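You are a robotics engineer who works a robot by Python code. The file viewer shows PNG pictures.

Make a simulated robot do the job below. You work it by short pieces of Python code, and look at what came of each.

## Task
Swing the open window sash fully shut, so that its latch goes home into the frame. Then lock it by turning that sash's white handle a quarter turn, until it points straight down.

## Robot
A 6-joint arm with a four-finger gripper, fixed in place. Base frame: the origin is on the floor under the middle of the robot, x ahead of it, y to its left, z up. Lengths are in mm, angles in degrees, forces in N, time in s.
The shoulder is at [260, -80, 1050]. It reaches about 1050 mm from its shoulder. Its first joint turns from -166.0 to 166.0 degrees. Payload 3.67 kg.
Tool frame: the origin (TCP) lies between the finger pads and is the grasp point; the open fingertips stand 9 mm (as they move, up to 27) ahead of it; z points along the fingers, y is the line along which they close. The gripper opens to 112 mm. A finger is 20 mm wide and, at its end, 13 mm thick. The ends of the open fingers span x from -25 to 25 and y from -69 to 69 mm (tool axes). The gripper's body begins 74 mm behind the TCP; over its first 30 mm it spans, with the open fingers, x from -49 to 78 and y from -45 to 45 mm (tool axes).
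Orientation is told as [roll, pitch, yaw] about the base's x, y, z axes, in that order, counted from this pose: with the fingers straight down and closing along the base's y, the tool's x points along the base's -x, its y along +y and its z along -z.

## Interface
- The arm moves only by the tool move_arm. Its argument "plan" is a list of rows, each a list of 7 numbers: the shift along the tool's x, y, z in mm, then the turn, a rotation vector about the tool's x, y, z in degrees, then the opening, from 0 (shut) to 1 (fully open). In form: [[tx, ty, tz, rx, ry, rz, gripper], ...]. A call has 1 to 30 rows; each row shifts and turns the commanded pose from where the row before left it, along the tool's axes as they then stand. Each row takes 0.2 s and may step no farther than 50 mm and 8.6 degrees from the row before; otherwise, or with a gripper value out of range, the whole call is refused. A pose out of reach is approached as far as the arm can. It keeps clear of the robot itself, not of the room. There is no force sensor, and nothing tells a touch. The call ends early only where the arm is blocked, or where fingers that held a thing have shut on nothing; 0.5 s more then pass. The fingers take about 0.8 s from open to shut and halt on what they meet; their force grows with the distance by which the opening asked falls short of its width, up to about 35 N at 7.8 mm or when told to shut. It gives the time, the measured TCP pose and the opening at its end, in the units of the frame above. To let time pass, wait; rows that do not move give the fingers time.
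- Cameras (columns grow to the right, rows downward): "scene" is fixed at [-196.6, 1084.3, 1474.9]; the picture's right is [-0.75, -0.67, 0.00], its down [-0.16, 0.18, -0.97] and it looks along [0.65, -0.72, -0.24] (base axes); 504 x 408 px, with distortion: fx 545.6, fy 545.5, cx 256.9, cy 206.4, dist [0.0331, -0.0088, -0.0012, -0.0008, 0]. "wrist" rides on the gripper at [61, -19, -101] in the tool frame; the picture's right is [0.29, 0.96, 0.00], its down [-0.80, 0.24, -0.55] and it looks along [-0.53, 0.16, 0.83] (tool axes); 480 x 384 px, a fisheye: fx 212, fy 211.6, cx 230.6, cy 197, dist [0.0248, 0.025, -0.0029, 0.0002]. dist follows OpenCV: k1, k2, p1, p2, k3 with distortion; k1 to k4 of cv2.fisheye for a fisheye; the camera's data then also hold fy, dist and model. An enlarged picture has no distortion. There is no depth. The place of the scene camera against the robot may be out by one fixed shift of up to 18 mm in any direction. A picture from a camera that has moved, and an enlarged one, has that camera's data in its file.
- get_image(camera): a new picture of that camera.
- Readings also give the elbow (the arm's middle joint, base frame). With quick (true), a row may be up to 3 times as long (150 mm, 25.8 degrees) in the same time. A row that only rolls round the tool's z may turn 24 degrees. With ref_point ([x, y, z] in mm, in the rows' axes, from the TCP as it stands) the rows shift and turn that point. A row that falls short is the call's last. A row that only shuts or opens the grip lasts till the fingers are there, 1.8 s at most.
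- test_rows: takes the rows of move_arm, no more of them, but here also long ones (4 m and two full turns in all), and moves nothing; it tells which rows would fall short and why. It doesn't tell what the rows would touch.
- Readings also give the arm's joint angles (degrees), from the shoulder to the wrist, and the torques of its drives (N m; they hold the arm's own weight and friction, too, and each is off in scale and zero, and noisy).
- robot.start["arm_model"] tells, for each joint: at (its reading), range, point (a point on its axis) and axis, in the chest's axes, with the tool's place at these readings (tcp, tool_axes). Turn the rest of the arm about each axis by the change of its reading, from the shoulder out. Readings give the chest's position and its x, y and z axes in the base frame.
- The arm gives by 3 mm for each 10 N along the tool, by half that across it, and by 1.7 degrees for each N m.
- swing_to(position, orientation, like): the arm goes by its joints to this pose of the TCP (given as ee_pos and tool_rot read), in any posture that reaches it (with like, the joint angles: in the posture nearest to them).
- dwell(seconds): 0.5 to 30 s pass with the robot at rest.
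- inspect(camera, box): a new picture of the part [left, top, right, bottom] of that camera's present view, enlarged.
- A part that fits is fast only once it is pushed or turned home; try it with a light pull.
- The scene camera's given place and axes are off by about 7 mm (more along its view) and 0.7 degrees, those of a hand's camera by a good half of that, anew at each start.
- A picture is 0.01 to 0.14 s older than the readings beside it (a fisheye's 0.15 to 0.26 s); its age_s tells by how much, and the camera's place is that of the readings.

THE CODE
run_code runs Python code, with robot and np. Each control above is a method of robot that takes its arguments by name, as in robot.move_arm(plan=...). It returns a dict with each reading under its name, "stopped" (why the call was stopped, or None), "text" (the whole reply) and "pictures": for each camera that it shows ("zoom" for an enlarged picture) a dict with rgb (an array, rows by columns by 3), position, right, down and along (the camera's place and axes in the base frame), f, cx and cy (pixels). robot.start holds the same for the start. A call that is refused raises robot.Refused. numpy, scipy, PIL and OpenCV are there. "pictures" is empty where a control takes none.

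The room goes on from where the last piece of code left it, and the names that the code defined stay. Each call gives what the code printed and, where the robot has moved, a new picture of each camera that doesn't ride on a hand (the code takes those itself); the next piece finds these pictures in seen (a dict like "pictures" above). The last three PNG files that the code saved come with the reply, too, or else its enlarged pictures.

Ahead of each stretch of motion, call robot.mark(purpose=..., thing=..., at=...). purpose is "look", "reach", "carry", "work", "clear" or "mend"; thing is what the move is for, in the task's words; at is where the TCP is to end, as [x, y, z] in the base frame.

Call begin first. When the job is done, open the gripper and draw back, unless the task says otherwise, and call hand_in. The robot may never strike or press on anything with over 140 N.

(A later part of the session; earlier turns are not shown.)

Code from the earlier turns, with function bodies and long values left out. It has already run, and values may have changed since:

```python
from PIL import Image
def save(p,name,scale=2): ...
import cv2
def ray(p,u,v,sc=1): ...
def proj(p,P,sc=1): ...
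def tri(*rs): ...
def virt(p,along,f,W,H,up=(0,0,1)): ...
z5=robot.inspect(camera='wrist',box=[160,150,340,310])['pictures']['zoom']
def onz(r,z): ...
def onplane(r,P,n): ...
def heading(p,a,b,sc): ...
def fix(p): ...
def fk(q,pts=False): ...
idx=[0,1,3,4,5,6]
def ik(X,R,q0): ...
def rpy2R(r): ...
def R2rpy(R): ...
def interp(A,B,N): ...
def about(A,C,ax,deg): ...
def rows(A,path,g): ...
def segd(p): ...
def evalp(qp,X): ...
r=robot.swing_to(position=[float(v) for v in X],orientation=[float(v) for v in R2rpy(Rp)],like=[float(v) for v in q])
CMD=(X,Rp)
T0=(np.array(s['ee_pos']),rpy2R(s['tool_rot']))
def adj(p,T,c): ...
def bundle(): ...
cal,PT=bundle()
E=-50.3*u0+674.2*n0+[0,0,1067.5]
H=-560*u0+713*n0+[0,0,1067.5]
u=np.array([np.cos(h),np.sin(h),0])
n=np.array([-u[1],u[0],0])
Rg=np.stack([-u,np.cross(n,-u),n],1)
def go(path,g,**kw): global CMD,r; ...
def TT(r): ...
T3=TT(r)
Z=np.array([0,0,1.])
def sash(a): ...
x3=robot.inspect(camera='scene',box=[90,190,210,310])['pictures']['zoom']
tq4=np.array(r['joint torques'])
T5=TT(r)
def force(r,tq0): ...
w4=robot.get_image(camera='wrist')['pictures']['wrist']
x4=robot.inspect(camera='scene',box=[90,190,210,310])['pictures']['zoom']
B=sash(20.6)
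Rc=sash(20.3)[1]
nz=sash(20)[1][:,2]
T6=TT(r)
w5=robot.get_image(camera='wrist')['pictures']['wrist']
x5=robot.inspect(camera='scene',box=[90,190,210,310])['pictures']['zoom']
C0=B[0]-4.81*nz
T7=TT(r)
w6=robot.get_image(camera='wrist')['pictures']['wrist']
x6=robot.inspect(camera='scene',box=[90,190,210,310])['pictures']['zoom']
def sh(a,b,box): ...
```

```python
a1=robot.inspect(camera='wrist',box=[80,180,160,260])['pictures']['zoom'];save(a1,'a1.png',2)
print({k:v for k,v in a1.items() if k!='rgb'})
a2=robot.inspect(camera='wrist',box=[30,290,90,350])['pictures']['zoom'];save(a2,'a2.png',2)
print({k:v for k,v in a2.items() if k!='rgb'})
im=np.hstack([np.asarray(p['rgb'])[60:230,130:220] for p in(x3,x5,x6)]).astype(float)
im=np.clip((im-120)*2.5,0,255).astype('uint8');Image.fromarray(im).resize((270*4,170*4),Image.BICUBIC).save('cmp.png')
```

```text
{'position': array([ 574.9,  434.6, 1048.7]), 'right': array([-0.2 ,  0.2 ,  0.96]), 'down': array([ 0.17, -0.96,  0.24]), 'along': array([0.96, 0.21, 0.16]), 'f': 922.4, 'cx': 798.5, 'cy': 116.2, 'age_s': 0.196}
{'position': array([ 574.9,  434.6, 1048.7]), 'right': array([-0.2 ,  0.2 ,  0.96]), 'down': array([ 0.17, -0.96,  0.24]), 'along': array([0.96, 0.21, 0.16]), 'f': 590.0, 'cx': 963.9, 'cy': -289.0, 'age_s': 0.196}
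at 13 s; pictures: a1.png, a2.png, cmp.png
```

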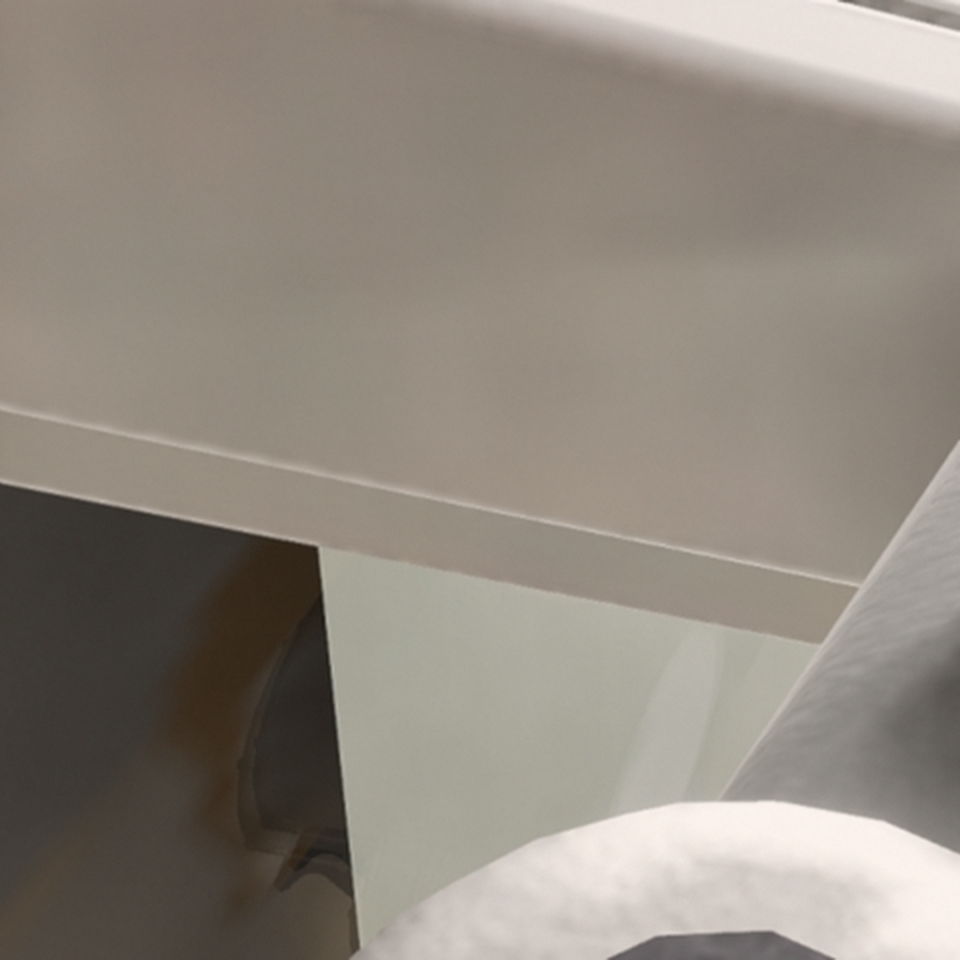

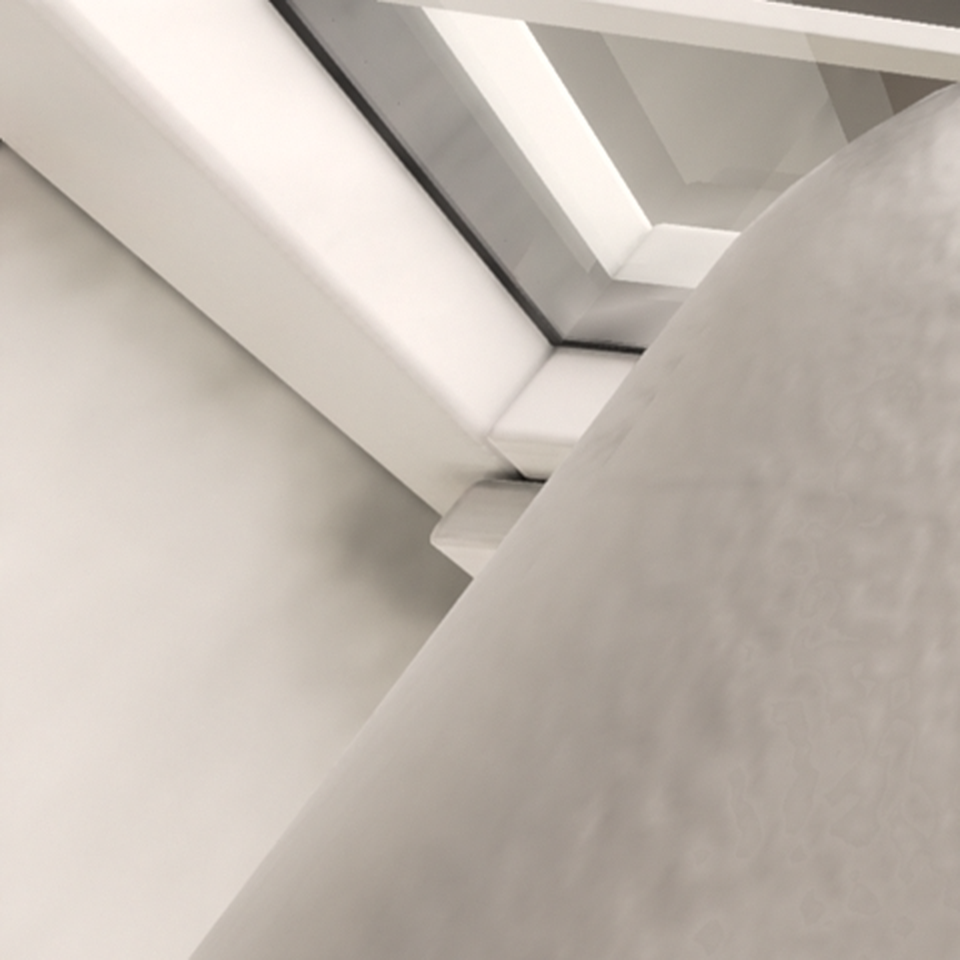

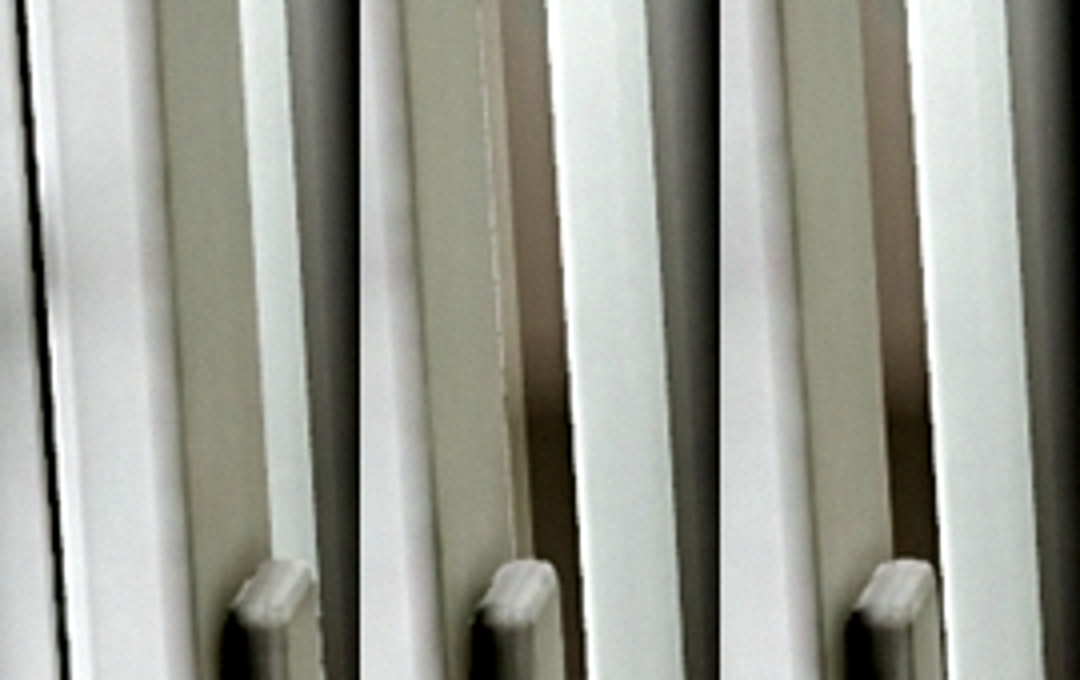

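```python
hw=np.radians(-45.33);uw=np.array([np.cos(hw),np.sin(hw),0]);nw=np.array([-uw[1],uw[0],0])
def tri2(*rs):
    q=[]
    for o,d in rs:
        d=d*[1,1,0];q.append((o*[1,1,0],d/np.linalg.norm(d)))
    X=tri(*q)[0];return np.array([X@uw,X@nw])
A1=adj(a1,T7,cal);A2_=adj(a2,T7,cal);X5=adj(x5,None,cal);X6=adj(x6,None,cal);Z5=adj(z5,T0,cal)
def cm(x,y,k):return (130+(x-360*k+.5)/4-.5,60+(y+.5)/4-.5)
se=tri2(ray(A1,400,490,2),ray(X6,*cm(878,300,2)))
me=tri2(ray(A1,318,547,2),ray(X5,*cm(515,300,1)))
print('sash edge now',se,'post edge',me,'step now',me-se)
for nm,pa,pb in[('other sash corner',(431,540),(220,501)),('frame corner',(488,438),(265,511)),('glass corner',(556,344),(277,526))]:
    X,e=tri(ray(A2_,*pa,2),ray(Z5,*pb,2));print(nm,X@uw,X@nw,X[2],e)
    if nm.startswith('other'):
        X2=onplane(ray(A2_,478,480,2),X,uw);print('  lip back',X2@nw,X2[2])
# lip of our sash from first picture
Xf=PT['free_bot'];X2=onplane(ray(Z5,775,72,2),Xf,u);X3=onplane(ray(Z5,775,93,2),Xf,u);print('own lip',(X3-X2)@n,(X3-X2)[2])
print('headings now: frame',heading(A2_,(0,140),(441,516),2),heading(A2_,(278,0),(556,344),2))
a3=robot.inspect(camera='wrist',box=[290,0,420,190])['pictures']['zoom'];save(a3,'a3.png',2)
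print({k:v for k,v in a3.items() if k!='rgb'})
```

```text
sash edge now [252.34 866.16] post edge [267.46 869.79] step now [15.12  3.63]
other sash corner 843.5900728745229 868.2012594161747 667.7435729308593 [4.0, 4.0]
  lip back 883.5149942064143 664.3984382187566
frame corner 801.1932301025888 889.0267103865147 682.4986176109445 [4.7, 4.7]
glass corner 805.8519197553 919.5448761495351 676.9028844609146 [3.8, 3.8]
own lip 15.72093616643234 3.9190967588494914
headings now: frame -45.48978280303223 -45.61223231005996
{'position': array([ 574.9,  434.6, 1048.7]), 'right': array([-0.2 ,  0.2 ,  0.96]), 'down': array([ 0.17, -0.96,  0.24]), 'along': array([0.96, 0.21, 0.16]), 'f': 227.4, 'cx': -7.9, 'cy': 487.5, 'age_s': 0.196}
at 13 s; pictures: a3.png
```

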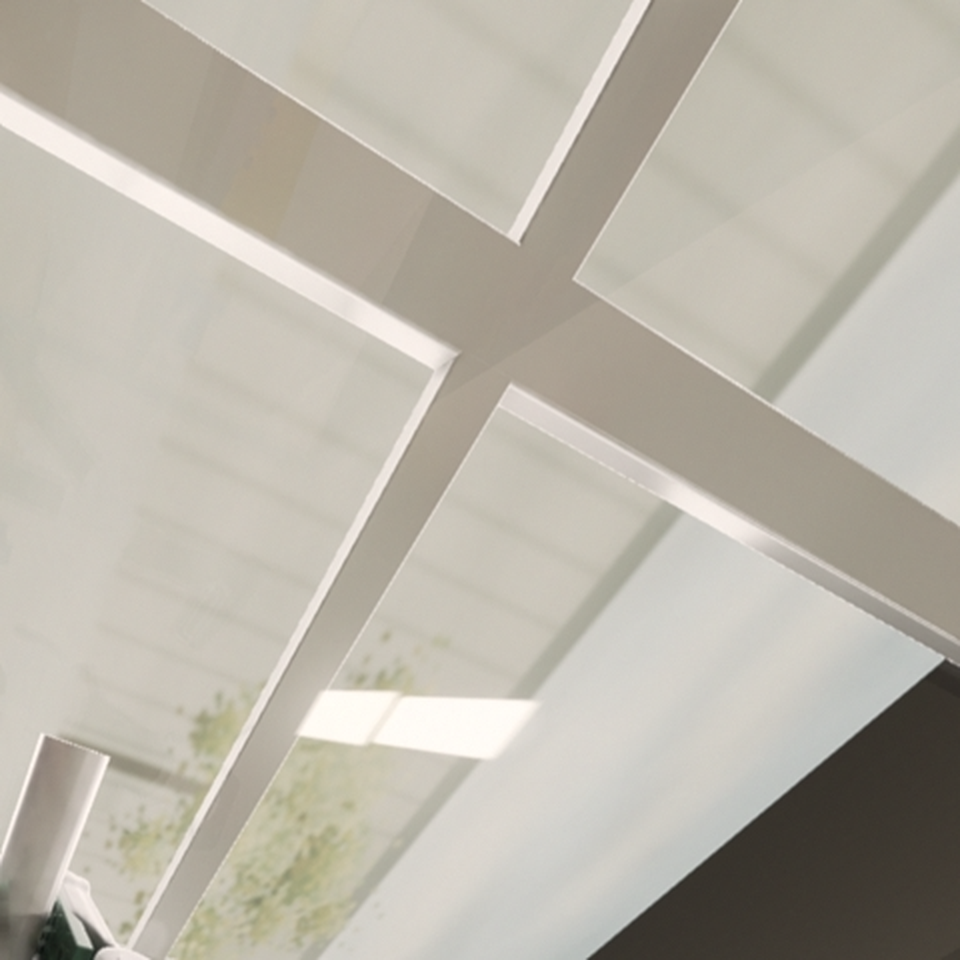

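```python
Et=T3[1].T@(E-T3[0]);print(Et)
Rc=sash(20.1)[1];nz=nw.copy()
Ec=T6[0]+Rc@Et;print(Ec, about((E,Rg),H,Z,20)[0])
K0=((T6[0]+C0)/2+7*nz,Rc)
def turn(a,dz=0):
    P=about(K0,Ec,nz,-a);return(P[0]+dz*nz,P[1])
robot.mark(purpose='work',thing='the open window sash',at=[float(v) for v in T6[0]])
go([turn(0,-4),turn(0)],0.0);print('advance',(TT(r)[0]-T5[0])@nz)
if (TT(r)[0]-T5[0])@nz>-0.8:
    robot.mark(purpose='work',thing="the sash's white handle",at=[float(v) for v in turn(90,-7)[0]])
    go([turn(3),turn(9)],0.0)
    print('advance',(TT(r)[0]-T5[0])@nz,'force',force(r,tq4))
w7=robot.get_image(camera='wrist')['pictures']['wrist'];save(w7,'w7.png')
x7=robot.inspect(camera='scene',box=[90,190,210,310])['pictures']['zoom'];save(x7,'x7.png',2)
print('sash shift px (1.6 px/mm)',sh(x5,x7,(15,100,140,230)))
```

```text
[-65.66  -0.71   4.66]
[ 742.47  421.29 1067.19] [ 741.48  422.81 1067.5 ]
t: 13.8
ee_pos: [693.2, 463.0, 1068.0]
tool_rot: [89.8, -0.1, -44.8]
width: 15.9
joint angles: [-62.9, 31.9, 0.0, 118.7, 20.2, -62.0, 80.2]
joint torques: [1.66, -21.86, 1.36, -12.3, -1.22, -0.87, 0.06]
elbow: [378.1, 151.3, 1388.5]
joints allow a turn about the tool's z of: [90.0, -250.0]
chest position: [260.3, -0.3, 1048.0]
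chest axes: [[1.0, -0.0001, -0.0007], [0.0001, 1.0, 0.0001], [0.0007, -0.0001, 1.0]] 
stopped None
meas-cmd (tool axes) [-1.7   0.3  -7.91] [ 0.2  0.4 -0.1]
advance -0.9114855903695804
sash shift px (1.6 px/mm) [-0. -0.]
at 14 s; pictures: scene, w7.png, x7.png
```

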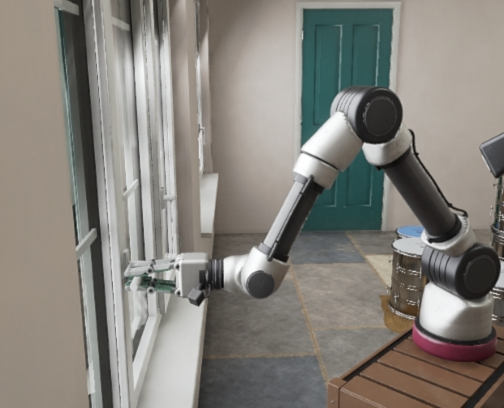

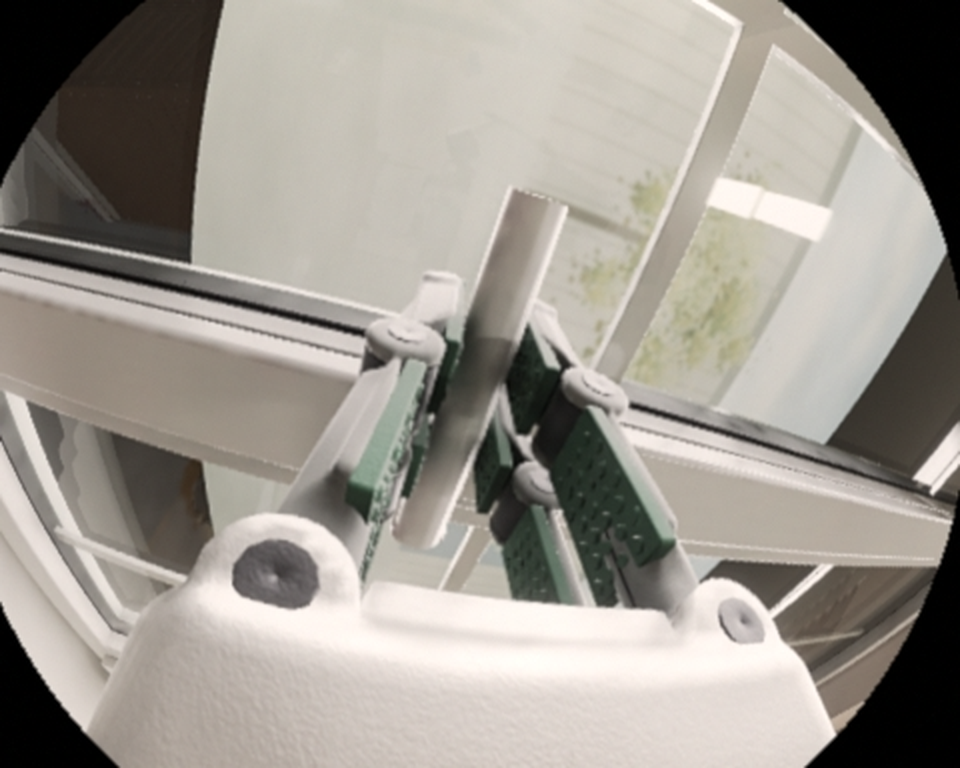

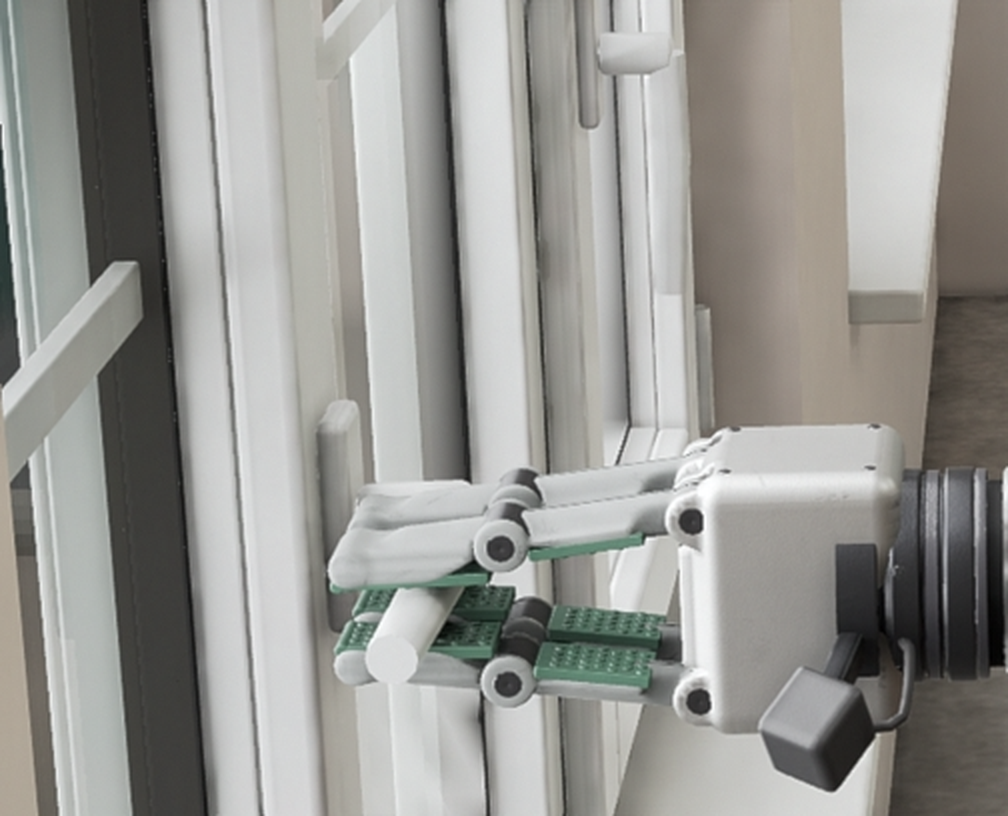

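```python
robot.mark(purpose='work',thing="the sash's white handle",at=[float(v) for v in turn(90,-7)[0]])
rest=[turn(a) for a in(16,24,32,40,48,56,64,72,79,84)]
print(robot.test_rows(plan=rows(CMD,[turn(3),turn(9)]+rest+[turn(91)],0))['text'])
go([turn(3),turn(9)],0.0)
e=CMD[1].T@(TT(r)[0]-CMD[0]);print('force',force(r,tq4))
if abs(e[1])<4 and not r['stopped']:
    go(rest,0.0);print('force',force(r,tq4))
T8=TT(r)
w8=robot.get_image(camera='wrist')['pictures']['wrist'];save(w8,'w8.png')
x8=robot.inspect(camera='scene',box=[90,190,210,310])['pictures']['zoom']
print('sash shift px (1.6 px/mm)',sh(x5,x8,(15,100,140,230)))
x8b=robot.inspect(camera='scene',box=[90,230,210,350])['pictures']['zoom'];save(x8b,'x8.png',2)
```

```text
every row is in reach
t: 14.6
ee_pos: [692.7, 464.9, 1062.2]
tool_rot: [90.4, -5.7, -44.9]
width: 16.9
joint angles: [-62.9, 32.8, 0.0, 118.7, 20.0, -63.4, 74.9]
joint torques: [3.12, -15.02, 1.38, -6.61, -1.18, 1.64, -1.46]
elbow: [380.0, 155.4, 1383.4]
joints allow a turn about the tool's z of: [100.0, -240.0]
chest position: [260.2, -0.5, 1048.1]
chest axes: [[1.0, 0.0, -0.0005], [0.0, 1.0, 0.0004], [0.0005, -0.0004, 1.0]] 
stopped None
meas-cmd (tool axes) [-0.03  4.89 -6.93] [-0.46  0.29  3.3 ]
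force [ -1.24 -11.37  16.85]
sash shift px (1.6 px/mm) [0.01 0.01]
at 15 s; pictures: scene, w8.png, x8.png
```

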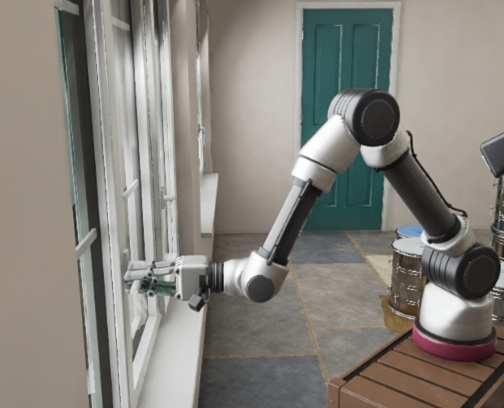

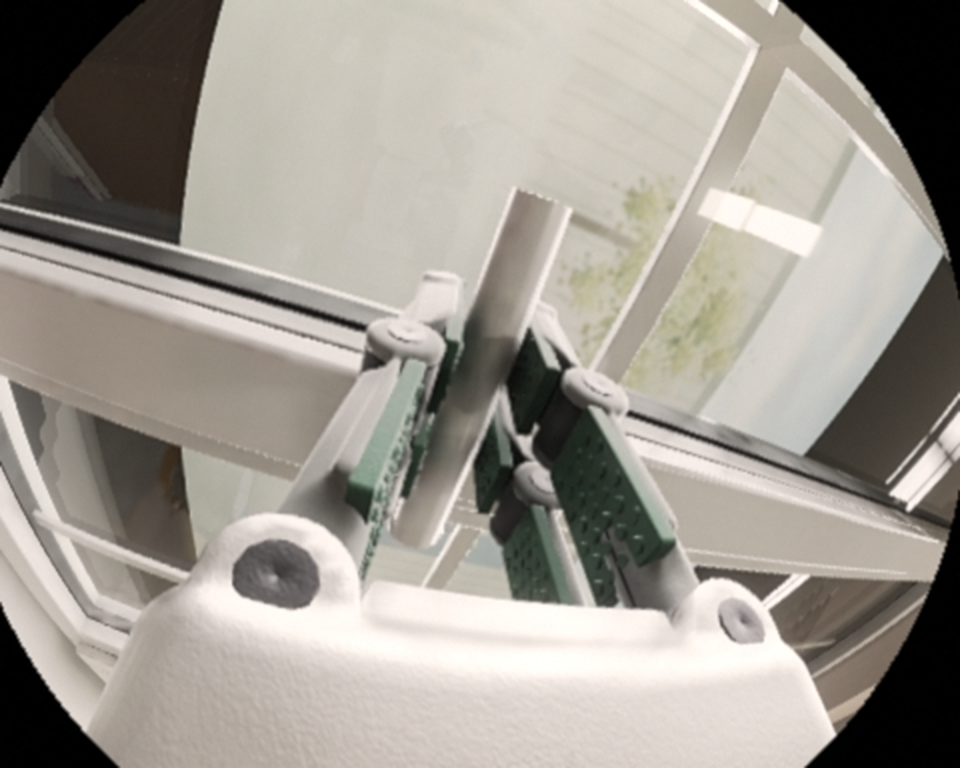

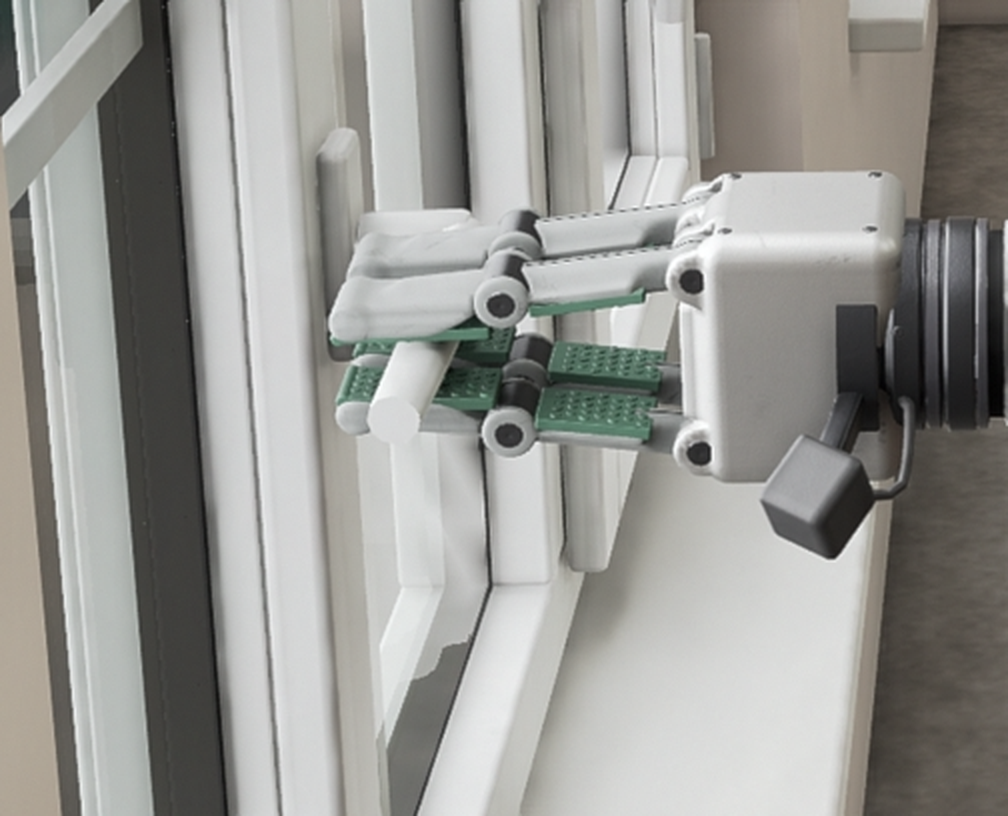

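```python
def turn2(a,lead,dz=0):return (turn(a+lead,dz)[0],turn(a)[1])
def ang(r):
    d=TT(r)[0]-Ec;x=TT(r)[1][:,0]
    return np.degrees(np.arctan2(-d[2],-d@uw)),np.degrees(np.arctan2(-x[2],-x@uw))
print(ang(r))
go([turn2(11,2.5)],0.0);print('force',force(r,tq4),ang(r))
w9=robot.get_image(camera='wrist')['pictures']['wrist'];save(w9,'w9.png')
x9=robot.inspect(camera='scene',box=[90,230,210,350])['pictures']['zoom'];save(x9,'x9.png',2)
print('tip shift',sh(x8b,x9,(183,195,214,225)),'sash',sh(x8b,x9,(15,10,140,130)))
```

```text
(np.float64(4.3195362000071125), np.float64(5.700159469380213))
t: 15.0
ee_pos: [693.4, 464.6, 1060.0]
tool_rot: [90.8, -8.3, -45.1]
width: 16.9
joint angles: [-62.9, 33.4, 0.0, 118.7, 19.8, -64.4, 72.6]
joint torques: [4.49, -11.66, 1.46, -4.39, -0.29, 3.07, -1.17]
elbow: [384.4, 158.1, 1379.9]
joints allow a turn about the tool's z of: [100.0, -240.0]
chest position: [260.0, -0.5, 1048.1]
chest axes: [[1.0, 0.0, -0.0003], [0.0, 1.0, 0.0004], [0.0003, -0.0004, 1.0]] 
stopped None
meas-cmd (tool axes) [-0.49  7.77 -6.64] [-0.84  0.08  2.7 ]
force [ -1.96 -16.9   16.78] (np.float64(6.279643351966457), np.float64(8.300065942961677))
tip shift [0.95 7.  ] sash [-0.   -0.01]
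at 15 s; pictures: scene, w9.png, x9.png
```

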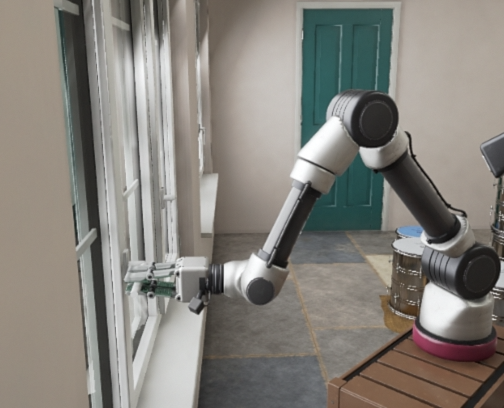

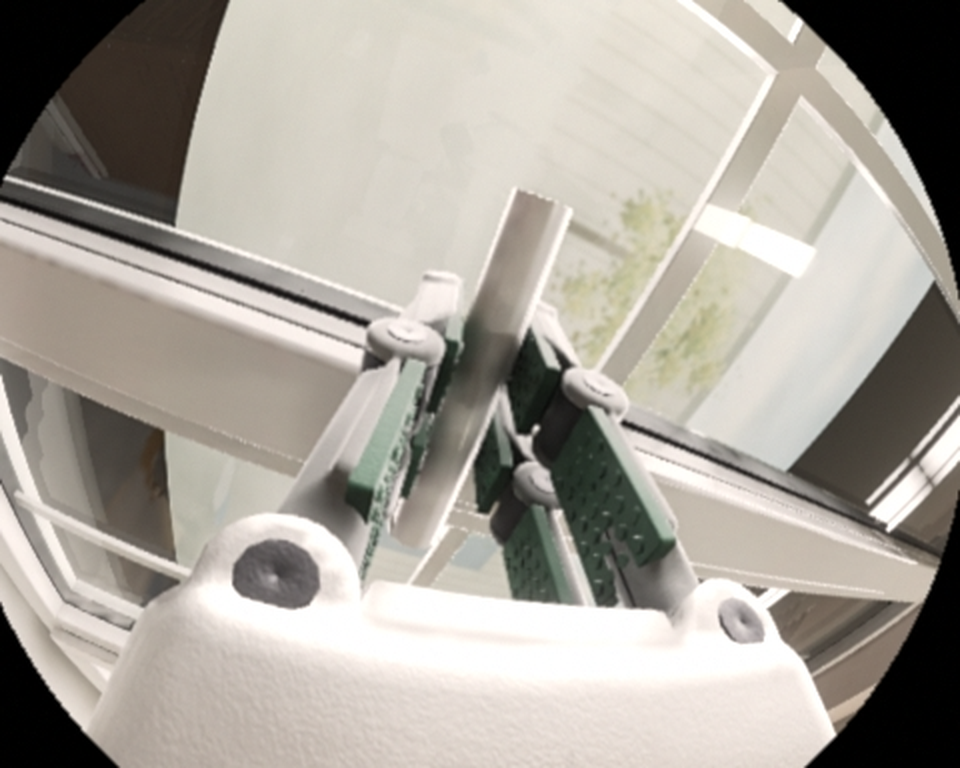

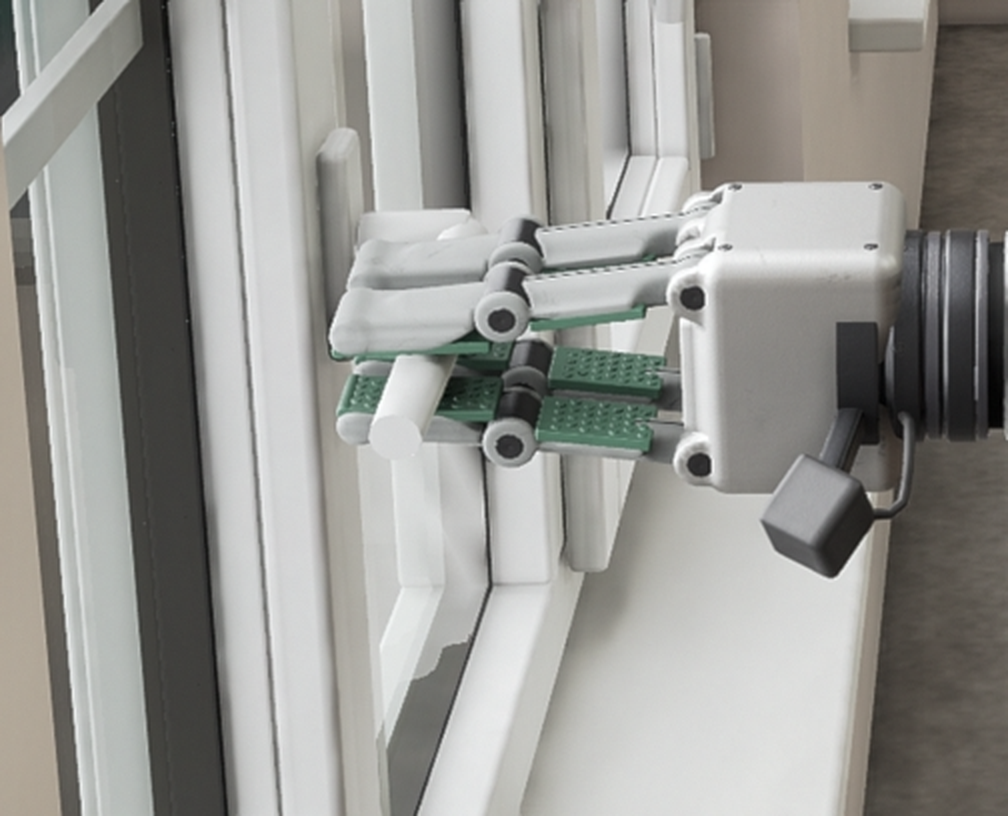

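```python
go([turn2(a,3) for a in(15,20)],0.0);print('force',force(r,tq4),ang(r))
if ang(r)[0]>12 and not r['stopped']:
    go([turn2(a,l) for a,l in zip((26,33,41,49,57,65,73,80,85,88),(3,3,3,3,3,3,3,3,2.5,2))],0.0);print('force',force(r,tq4),ang(r))
T10=TT(r)
w10=robot.get_image(camera='wrist')['pictures']['wrist'];save(w10,'w10.png')
x10=robot.inspect(camera='scene',box=[90,230,210,350])['pictures']['zoom'];save(x10,'x10.png',2)
print('sash',sh(x8b,x10,(15,10,140,130)))
```

```text
t: 15.8
ee_pos: [695.2, 463.1, 1050.2]
tool_rot: [90.8, -17.8, -44.9]
width: 16.9
joint angles: [-62.6, 34.6, 0.0, 118.9, 19.1, -65.5, 63.9]
joint torques: [6.33, -12.24, 1.48, -4.0, 0.52, 2.91, -1.04]
elbow: [388.2, 164.9, 1374.4]
joints allow a turn about the tool's z of: [110.0, -230.0]
chest position: [259.9, -0.3, 1048.1]
chest axes: [[1.0, 0.0001, -0.0002], [-0.0001, 1.0, 0.0003], [0.0002, -0.0003, 1.0]] 
stopped None
meas-cmd (tool axes) [-0.96  8.52 -6.42] [-0.94  0.26  2.2 ]
force [ -2.24 -17.28  14.95] (np.float64(15.096714457785042), np.float64(17.800469654051604))
t: 18.0
ee_pos: [734.4, 424.2, 1006.4]
tool_rot: [88.3, -85.9, -42.7]
width: 16.2
joint angles: [-55.8, 39.4, 0.0, 121.2, 10.8, -70.9, 0.6]
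joint torques: [16.23, -18.44, 1.7, -6.16, 3.82, 0.86, -0.97]
elbow: [430.0, 170.5, 1352.4]
joints allow a turn about the tool's z of: [170.0, -170.0]
chest position: [258.5, 1.3, 1049.7]
chest axes: [[1.0, 0.0001, 0.0], [-0.0001, 1.0, -0.0007], [0.0, 0.0007, 1.0]] 
stopped None
meas-cmd (tool axes) [-4.96  7.41 -5.9 ] [-0.93  0.04  2.1 ]
force [  5.29 -23.65  11.31] (np.float64(82.74140087078202), np.float64(85.90430390413978))
sash [-0.   -0.01]
at 18 s; pictures: scene, w10.png, x10.png
```

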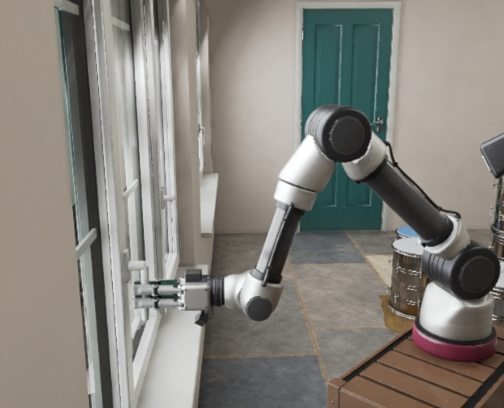

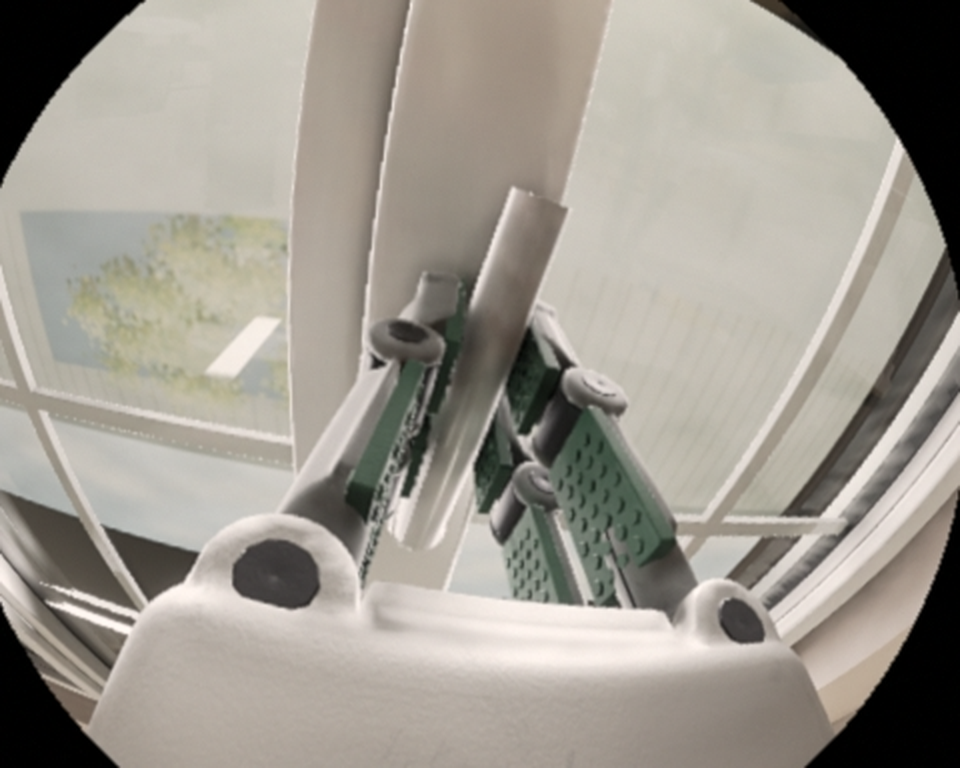

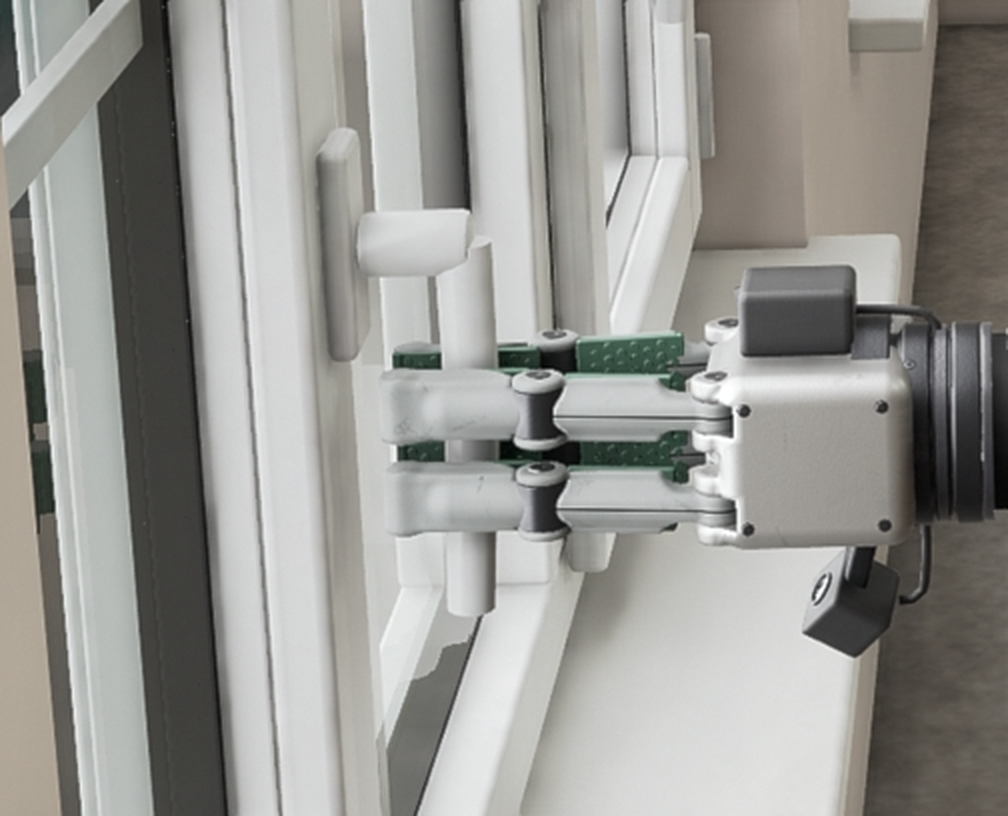

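```python
def up(P,d):return(P[0]+[0,0,d],P[1])
go([up(turn2(91.5,2),1.5),up(turn2(93.5,2.5),2.5)],0.0);print('force',force(r,tq4),ang(r))
T11=TT(r)
b1=robot.inspect(camera='wrist',box=[130,50,350,290])['pictures']['zoom']
vb=virt(adj(b1,T11,cal),nw,500,900,1400);vb['rgb']=vb['rgb'][:1000];save(vb,'vb.png',1)
x11=robot.inspect(camera='scene',box=[90,230,210,350])['pictures']['zoom'];save(x11,'x11.png',2)
print('sash',sh(x8b,x11,(15,10,140,130)))
```

```text
t: 18.7
ee_pos: [738.4, 420.2, 1004.7]
tool_rot: [-68.3, -89.3, 113.8]
width: 16.6
joint angles: [-55.3, 39.3, 0.0, 121.4, 10.5, -70.7, -4.2]
joint torques: [19.85, -24.37, 1.35, -8.62, 4.13, -1.35, -1.43]
elbow: [431.7, 166.1, 1352.9]
joints allow a turn about the tool's z of: [180.0, -160.0]
chest position: [258.7, 1.8, 1049.6]
chest axes: [[1.0, 0.0002, -0.0002], [-0.0002, 1.0, -0.0011], [0.0002, 0.0011, 1.0]] 
stopped None
meas-cmd (tool axes) [-1.22  8.41 -5.85] [-0.84  0.1   2.85]
force [ -1.48 -28.29   9.7 ] (np.float64(88.08851807166687), np.float64(90.65407792373148))
sash [-0.01 -0.01]
at 19 s; pictures: scene, vb.png, x11.png
```

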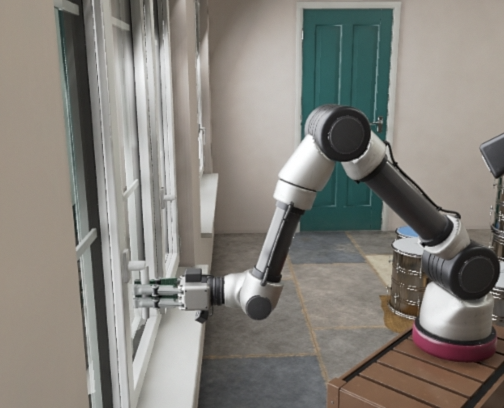

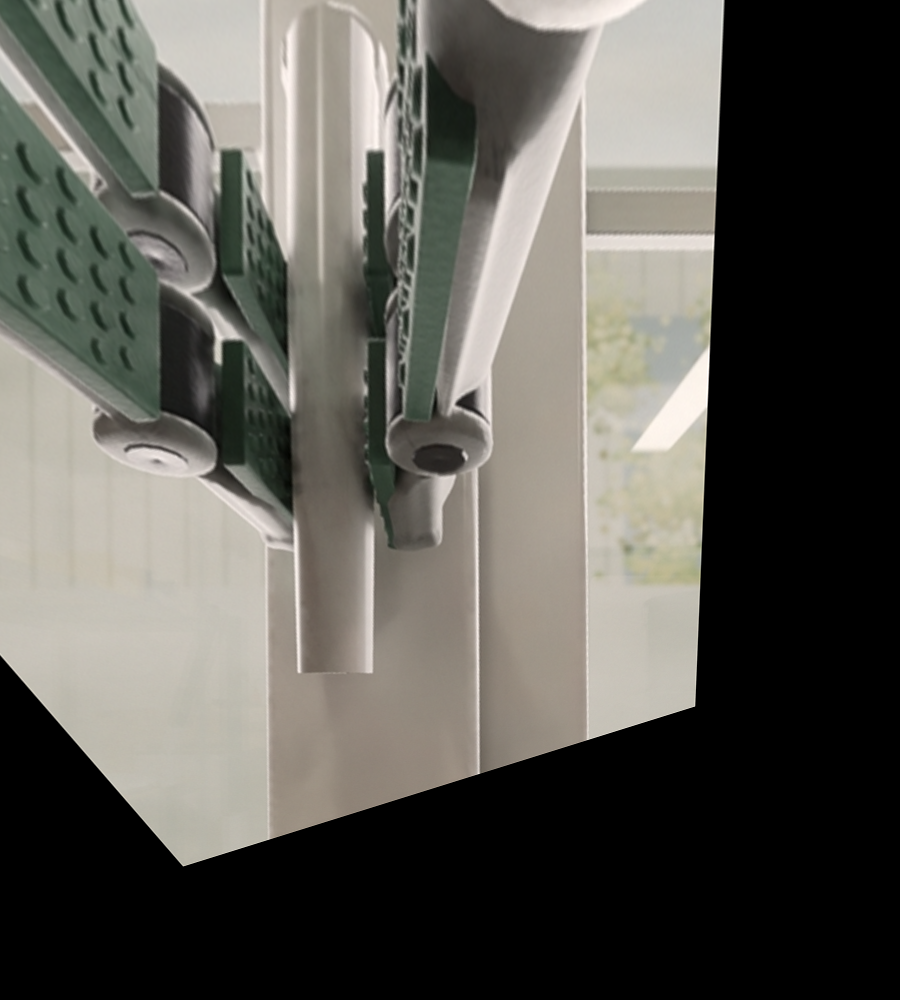

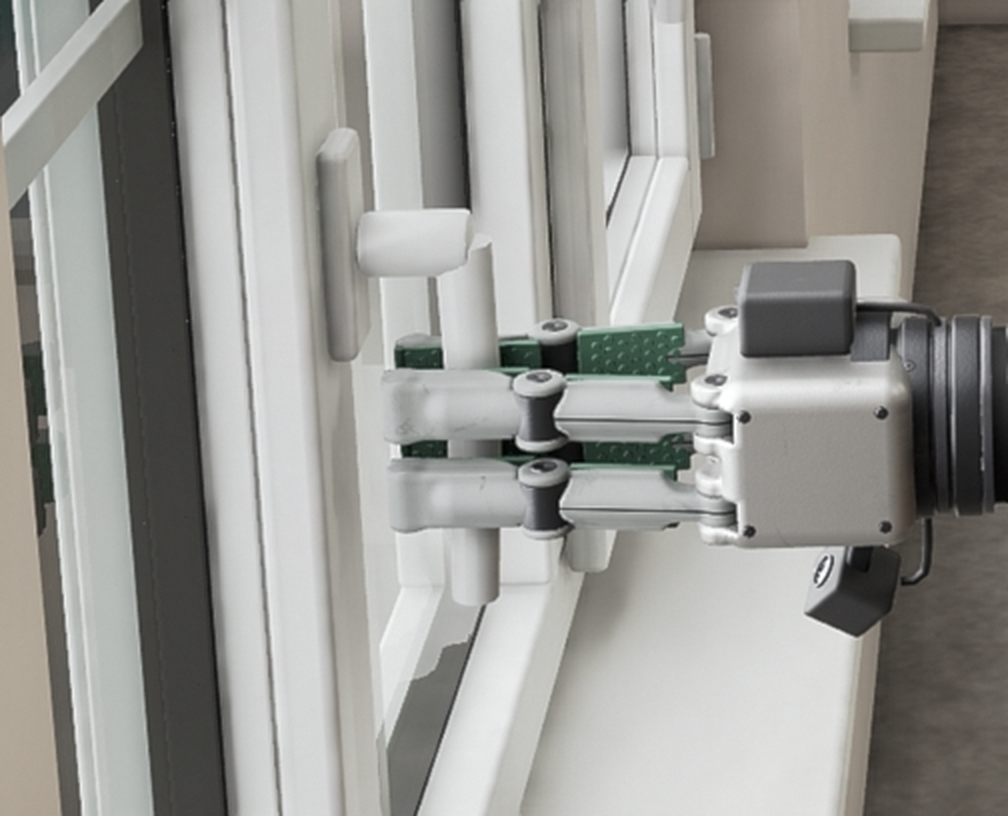

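```python
def hold(dz):return up(turn2(90.3,-1,dz),2.5)
robot.mark(purpose='work',thing="the sash's white handle",at=[float(v) for v in hold(-7)[0]])
go([hold(-3),hold(-7),hold(-11)],0.0);print('force',force(r,tq4),ang(r))
x12=robot.inspect(camera='scene',box=[90,230,210,350])['pictures']['zoom'];save(x12,'x12.png',2)
print('sash',sh(x8b,x12,(15,10,140,130)))
```

```text
t: 19.8
ee_pos: [737.1, 419.4, 1003.6]
tool_rot: [-14.6, -89.7, 59.7]
width: 16.1
joint angles: [-55.6, 39.1, 0.0, 121.7, 11.2, -71.0, -3.7]
joint torques: [4.86, -23.1, 1.67, -0.96, 1.81, -0.22, 0.11]
elbow: [427.8, 168.0, 1352.8]
joints allow a turn about the tool's z of: [170.0, -160.0]
chest position: [260.8, 0.0, 1049.3]
chest axes: [[1.0, 0.0, -0.0014], [0.0, 1.0, -0.0015], [0.0014, 0.0015, 1.0]] 
stopped None
meas-cmd (tool axes) [0.07 1.11 3.66] [-0.43  0.16  0.22]
force [ -0.98  -7.36 -15.71] (np.float64(87.81108478174424), np.float64(90.07779809330327))
sash [ 2.3  -0.19]
at 20 s; pictures: scene, x12.png
```

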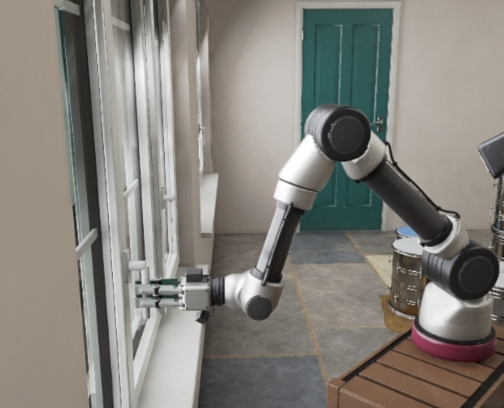

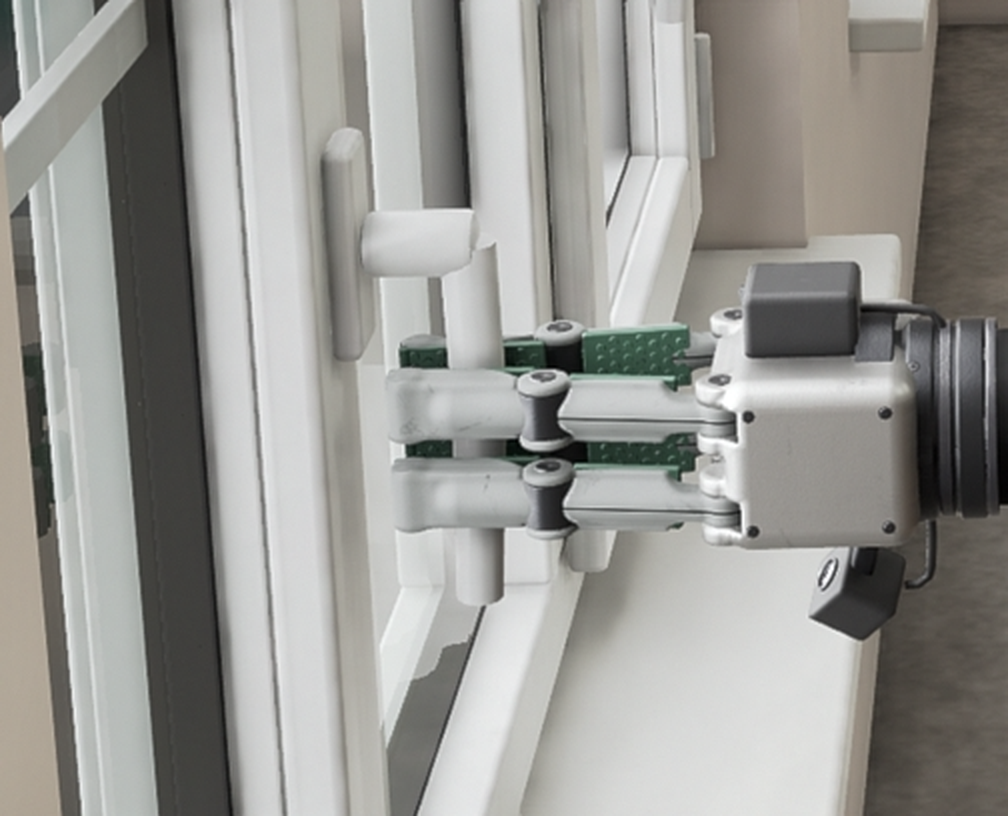

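```python
pth=[hold(-4.5)]*4+[hold(d) for d in(-14,-38,-72,-106,-130,-140)]
gs=[0,.25,.5,.6,.7,.8,.9,1,1,1]
tr=robot.test_rows(plan=rows(CMD,pth,gs))['text'];print(tr)
assert 'every row' in tr
robot.mark(purpose='clear',thing="the sash's white handle",at=[float(v) for v in pth[-1][0]])
go(pth[:4],gs[:4])
if r['width']>40: go(pth[4:],gs[4:])
T13=TT(r)
w13=robot.get_image(camera='wrist')['pictures']['wrist'];save(w13,'w13.png')
b2=robot.inspect(camera='wrist',box=[130,10,330,230])['pictures']['zoom']
vb=virt(adj(b2,T13,cal),nw,900,800,1500);vb['rgb']=vb['rgb'][:950];save(vb,'vb2.png',1)
x13=robot.inspect(camera='scene',box=[90,230,210,350])['pictures']['zoom'];save(x13,'x13.png',2)
print('sash',sh(x8b,x13,(15,10,140,130)))
```

```text
every row is in reach
t: 21.4
ee_pos: [740.3, 420.4, 1002.4]
tool_rot: [-55.5, -89.6, 100.1]
width: 67.5
joint angles: [-55.6, 39.5, 0.0, 121.1, 11.7, -70.9, -4.2]
joint torques: [-0.24, -26.85, 0.56, -6.84, -0.53, -1.94, 0.13]
elbow: [430.4, 167.0, 1353.1]
joints allow a turn about the tool's z of: [170.0, -160.0]
chest position: [261.6, 1.5, 1048.4]
chest axes: [[1.0, 0.0, -0.0014], [0.0, 1.0, -0.0009], [0.0014, 0.0009, 1.0]] 
stopped None
meas-cmd (tool axes) [ 1.28 -0.42  0.14] [ 0.07  0.1  -0.03]
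t: 23.2
ee_pos: [643.3, 323.6, 1003.9]
tool_rot: [-76.3, -89.7, 121.0]
width: 111.7
joint angles: [-59.9, 33.9, 0.0, 142.8, 15.4, -86.9, -1.2]
joint torques: [0.1, -20.94, 1.29, -3.98, -0.11, -1.99, 0.05]
elbow: [394.3, 156.6, 1378.7]
joints allow a turn about the tool's z of: [170.0, -170.0]
chest position: [261.5, 1.3, 1048.4]
chest axes: [[1.0, 0.0, -0.0013], [0.0, 1.0, -0.0007], [0.0013, 0.0007, 1.0]] 
stopped None
meas-cmd (tool axes) [-0.21 -1.08 -1.4 ] [-0.03 -0.06  0.01]
sash [ 0.15 -0.05]
at 23 s; pictures: scene, w13.png, vb2.png, x13.png
```

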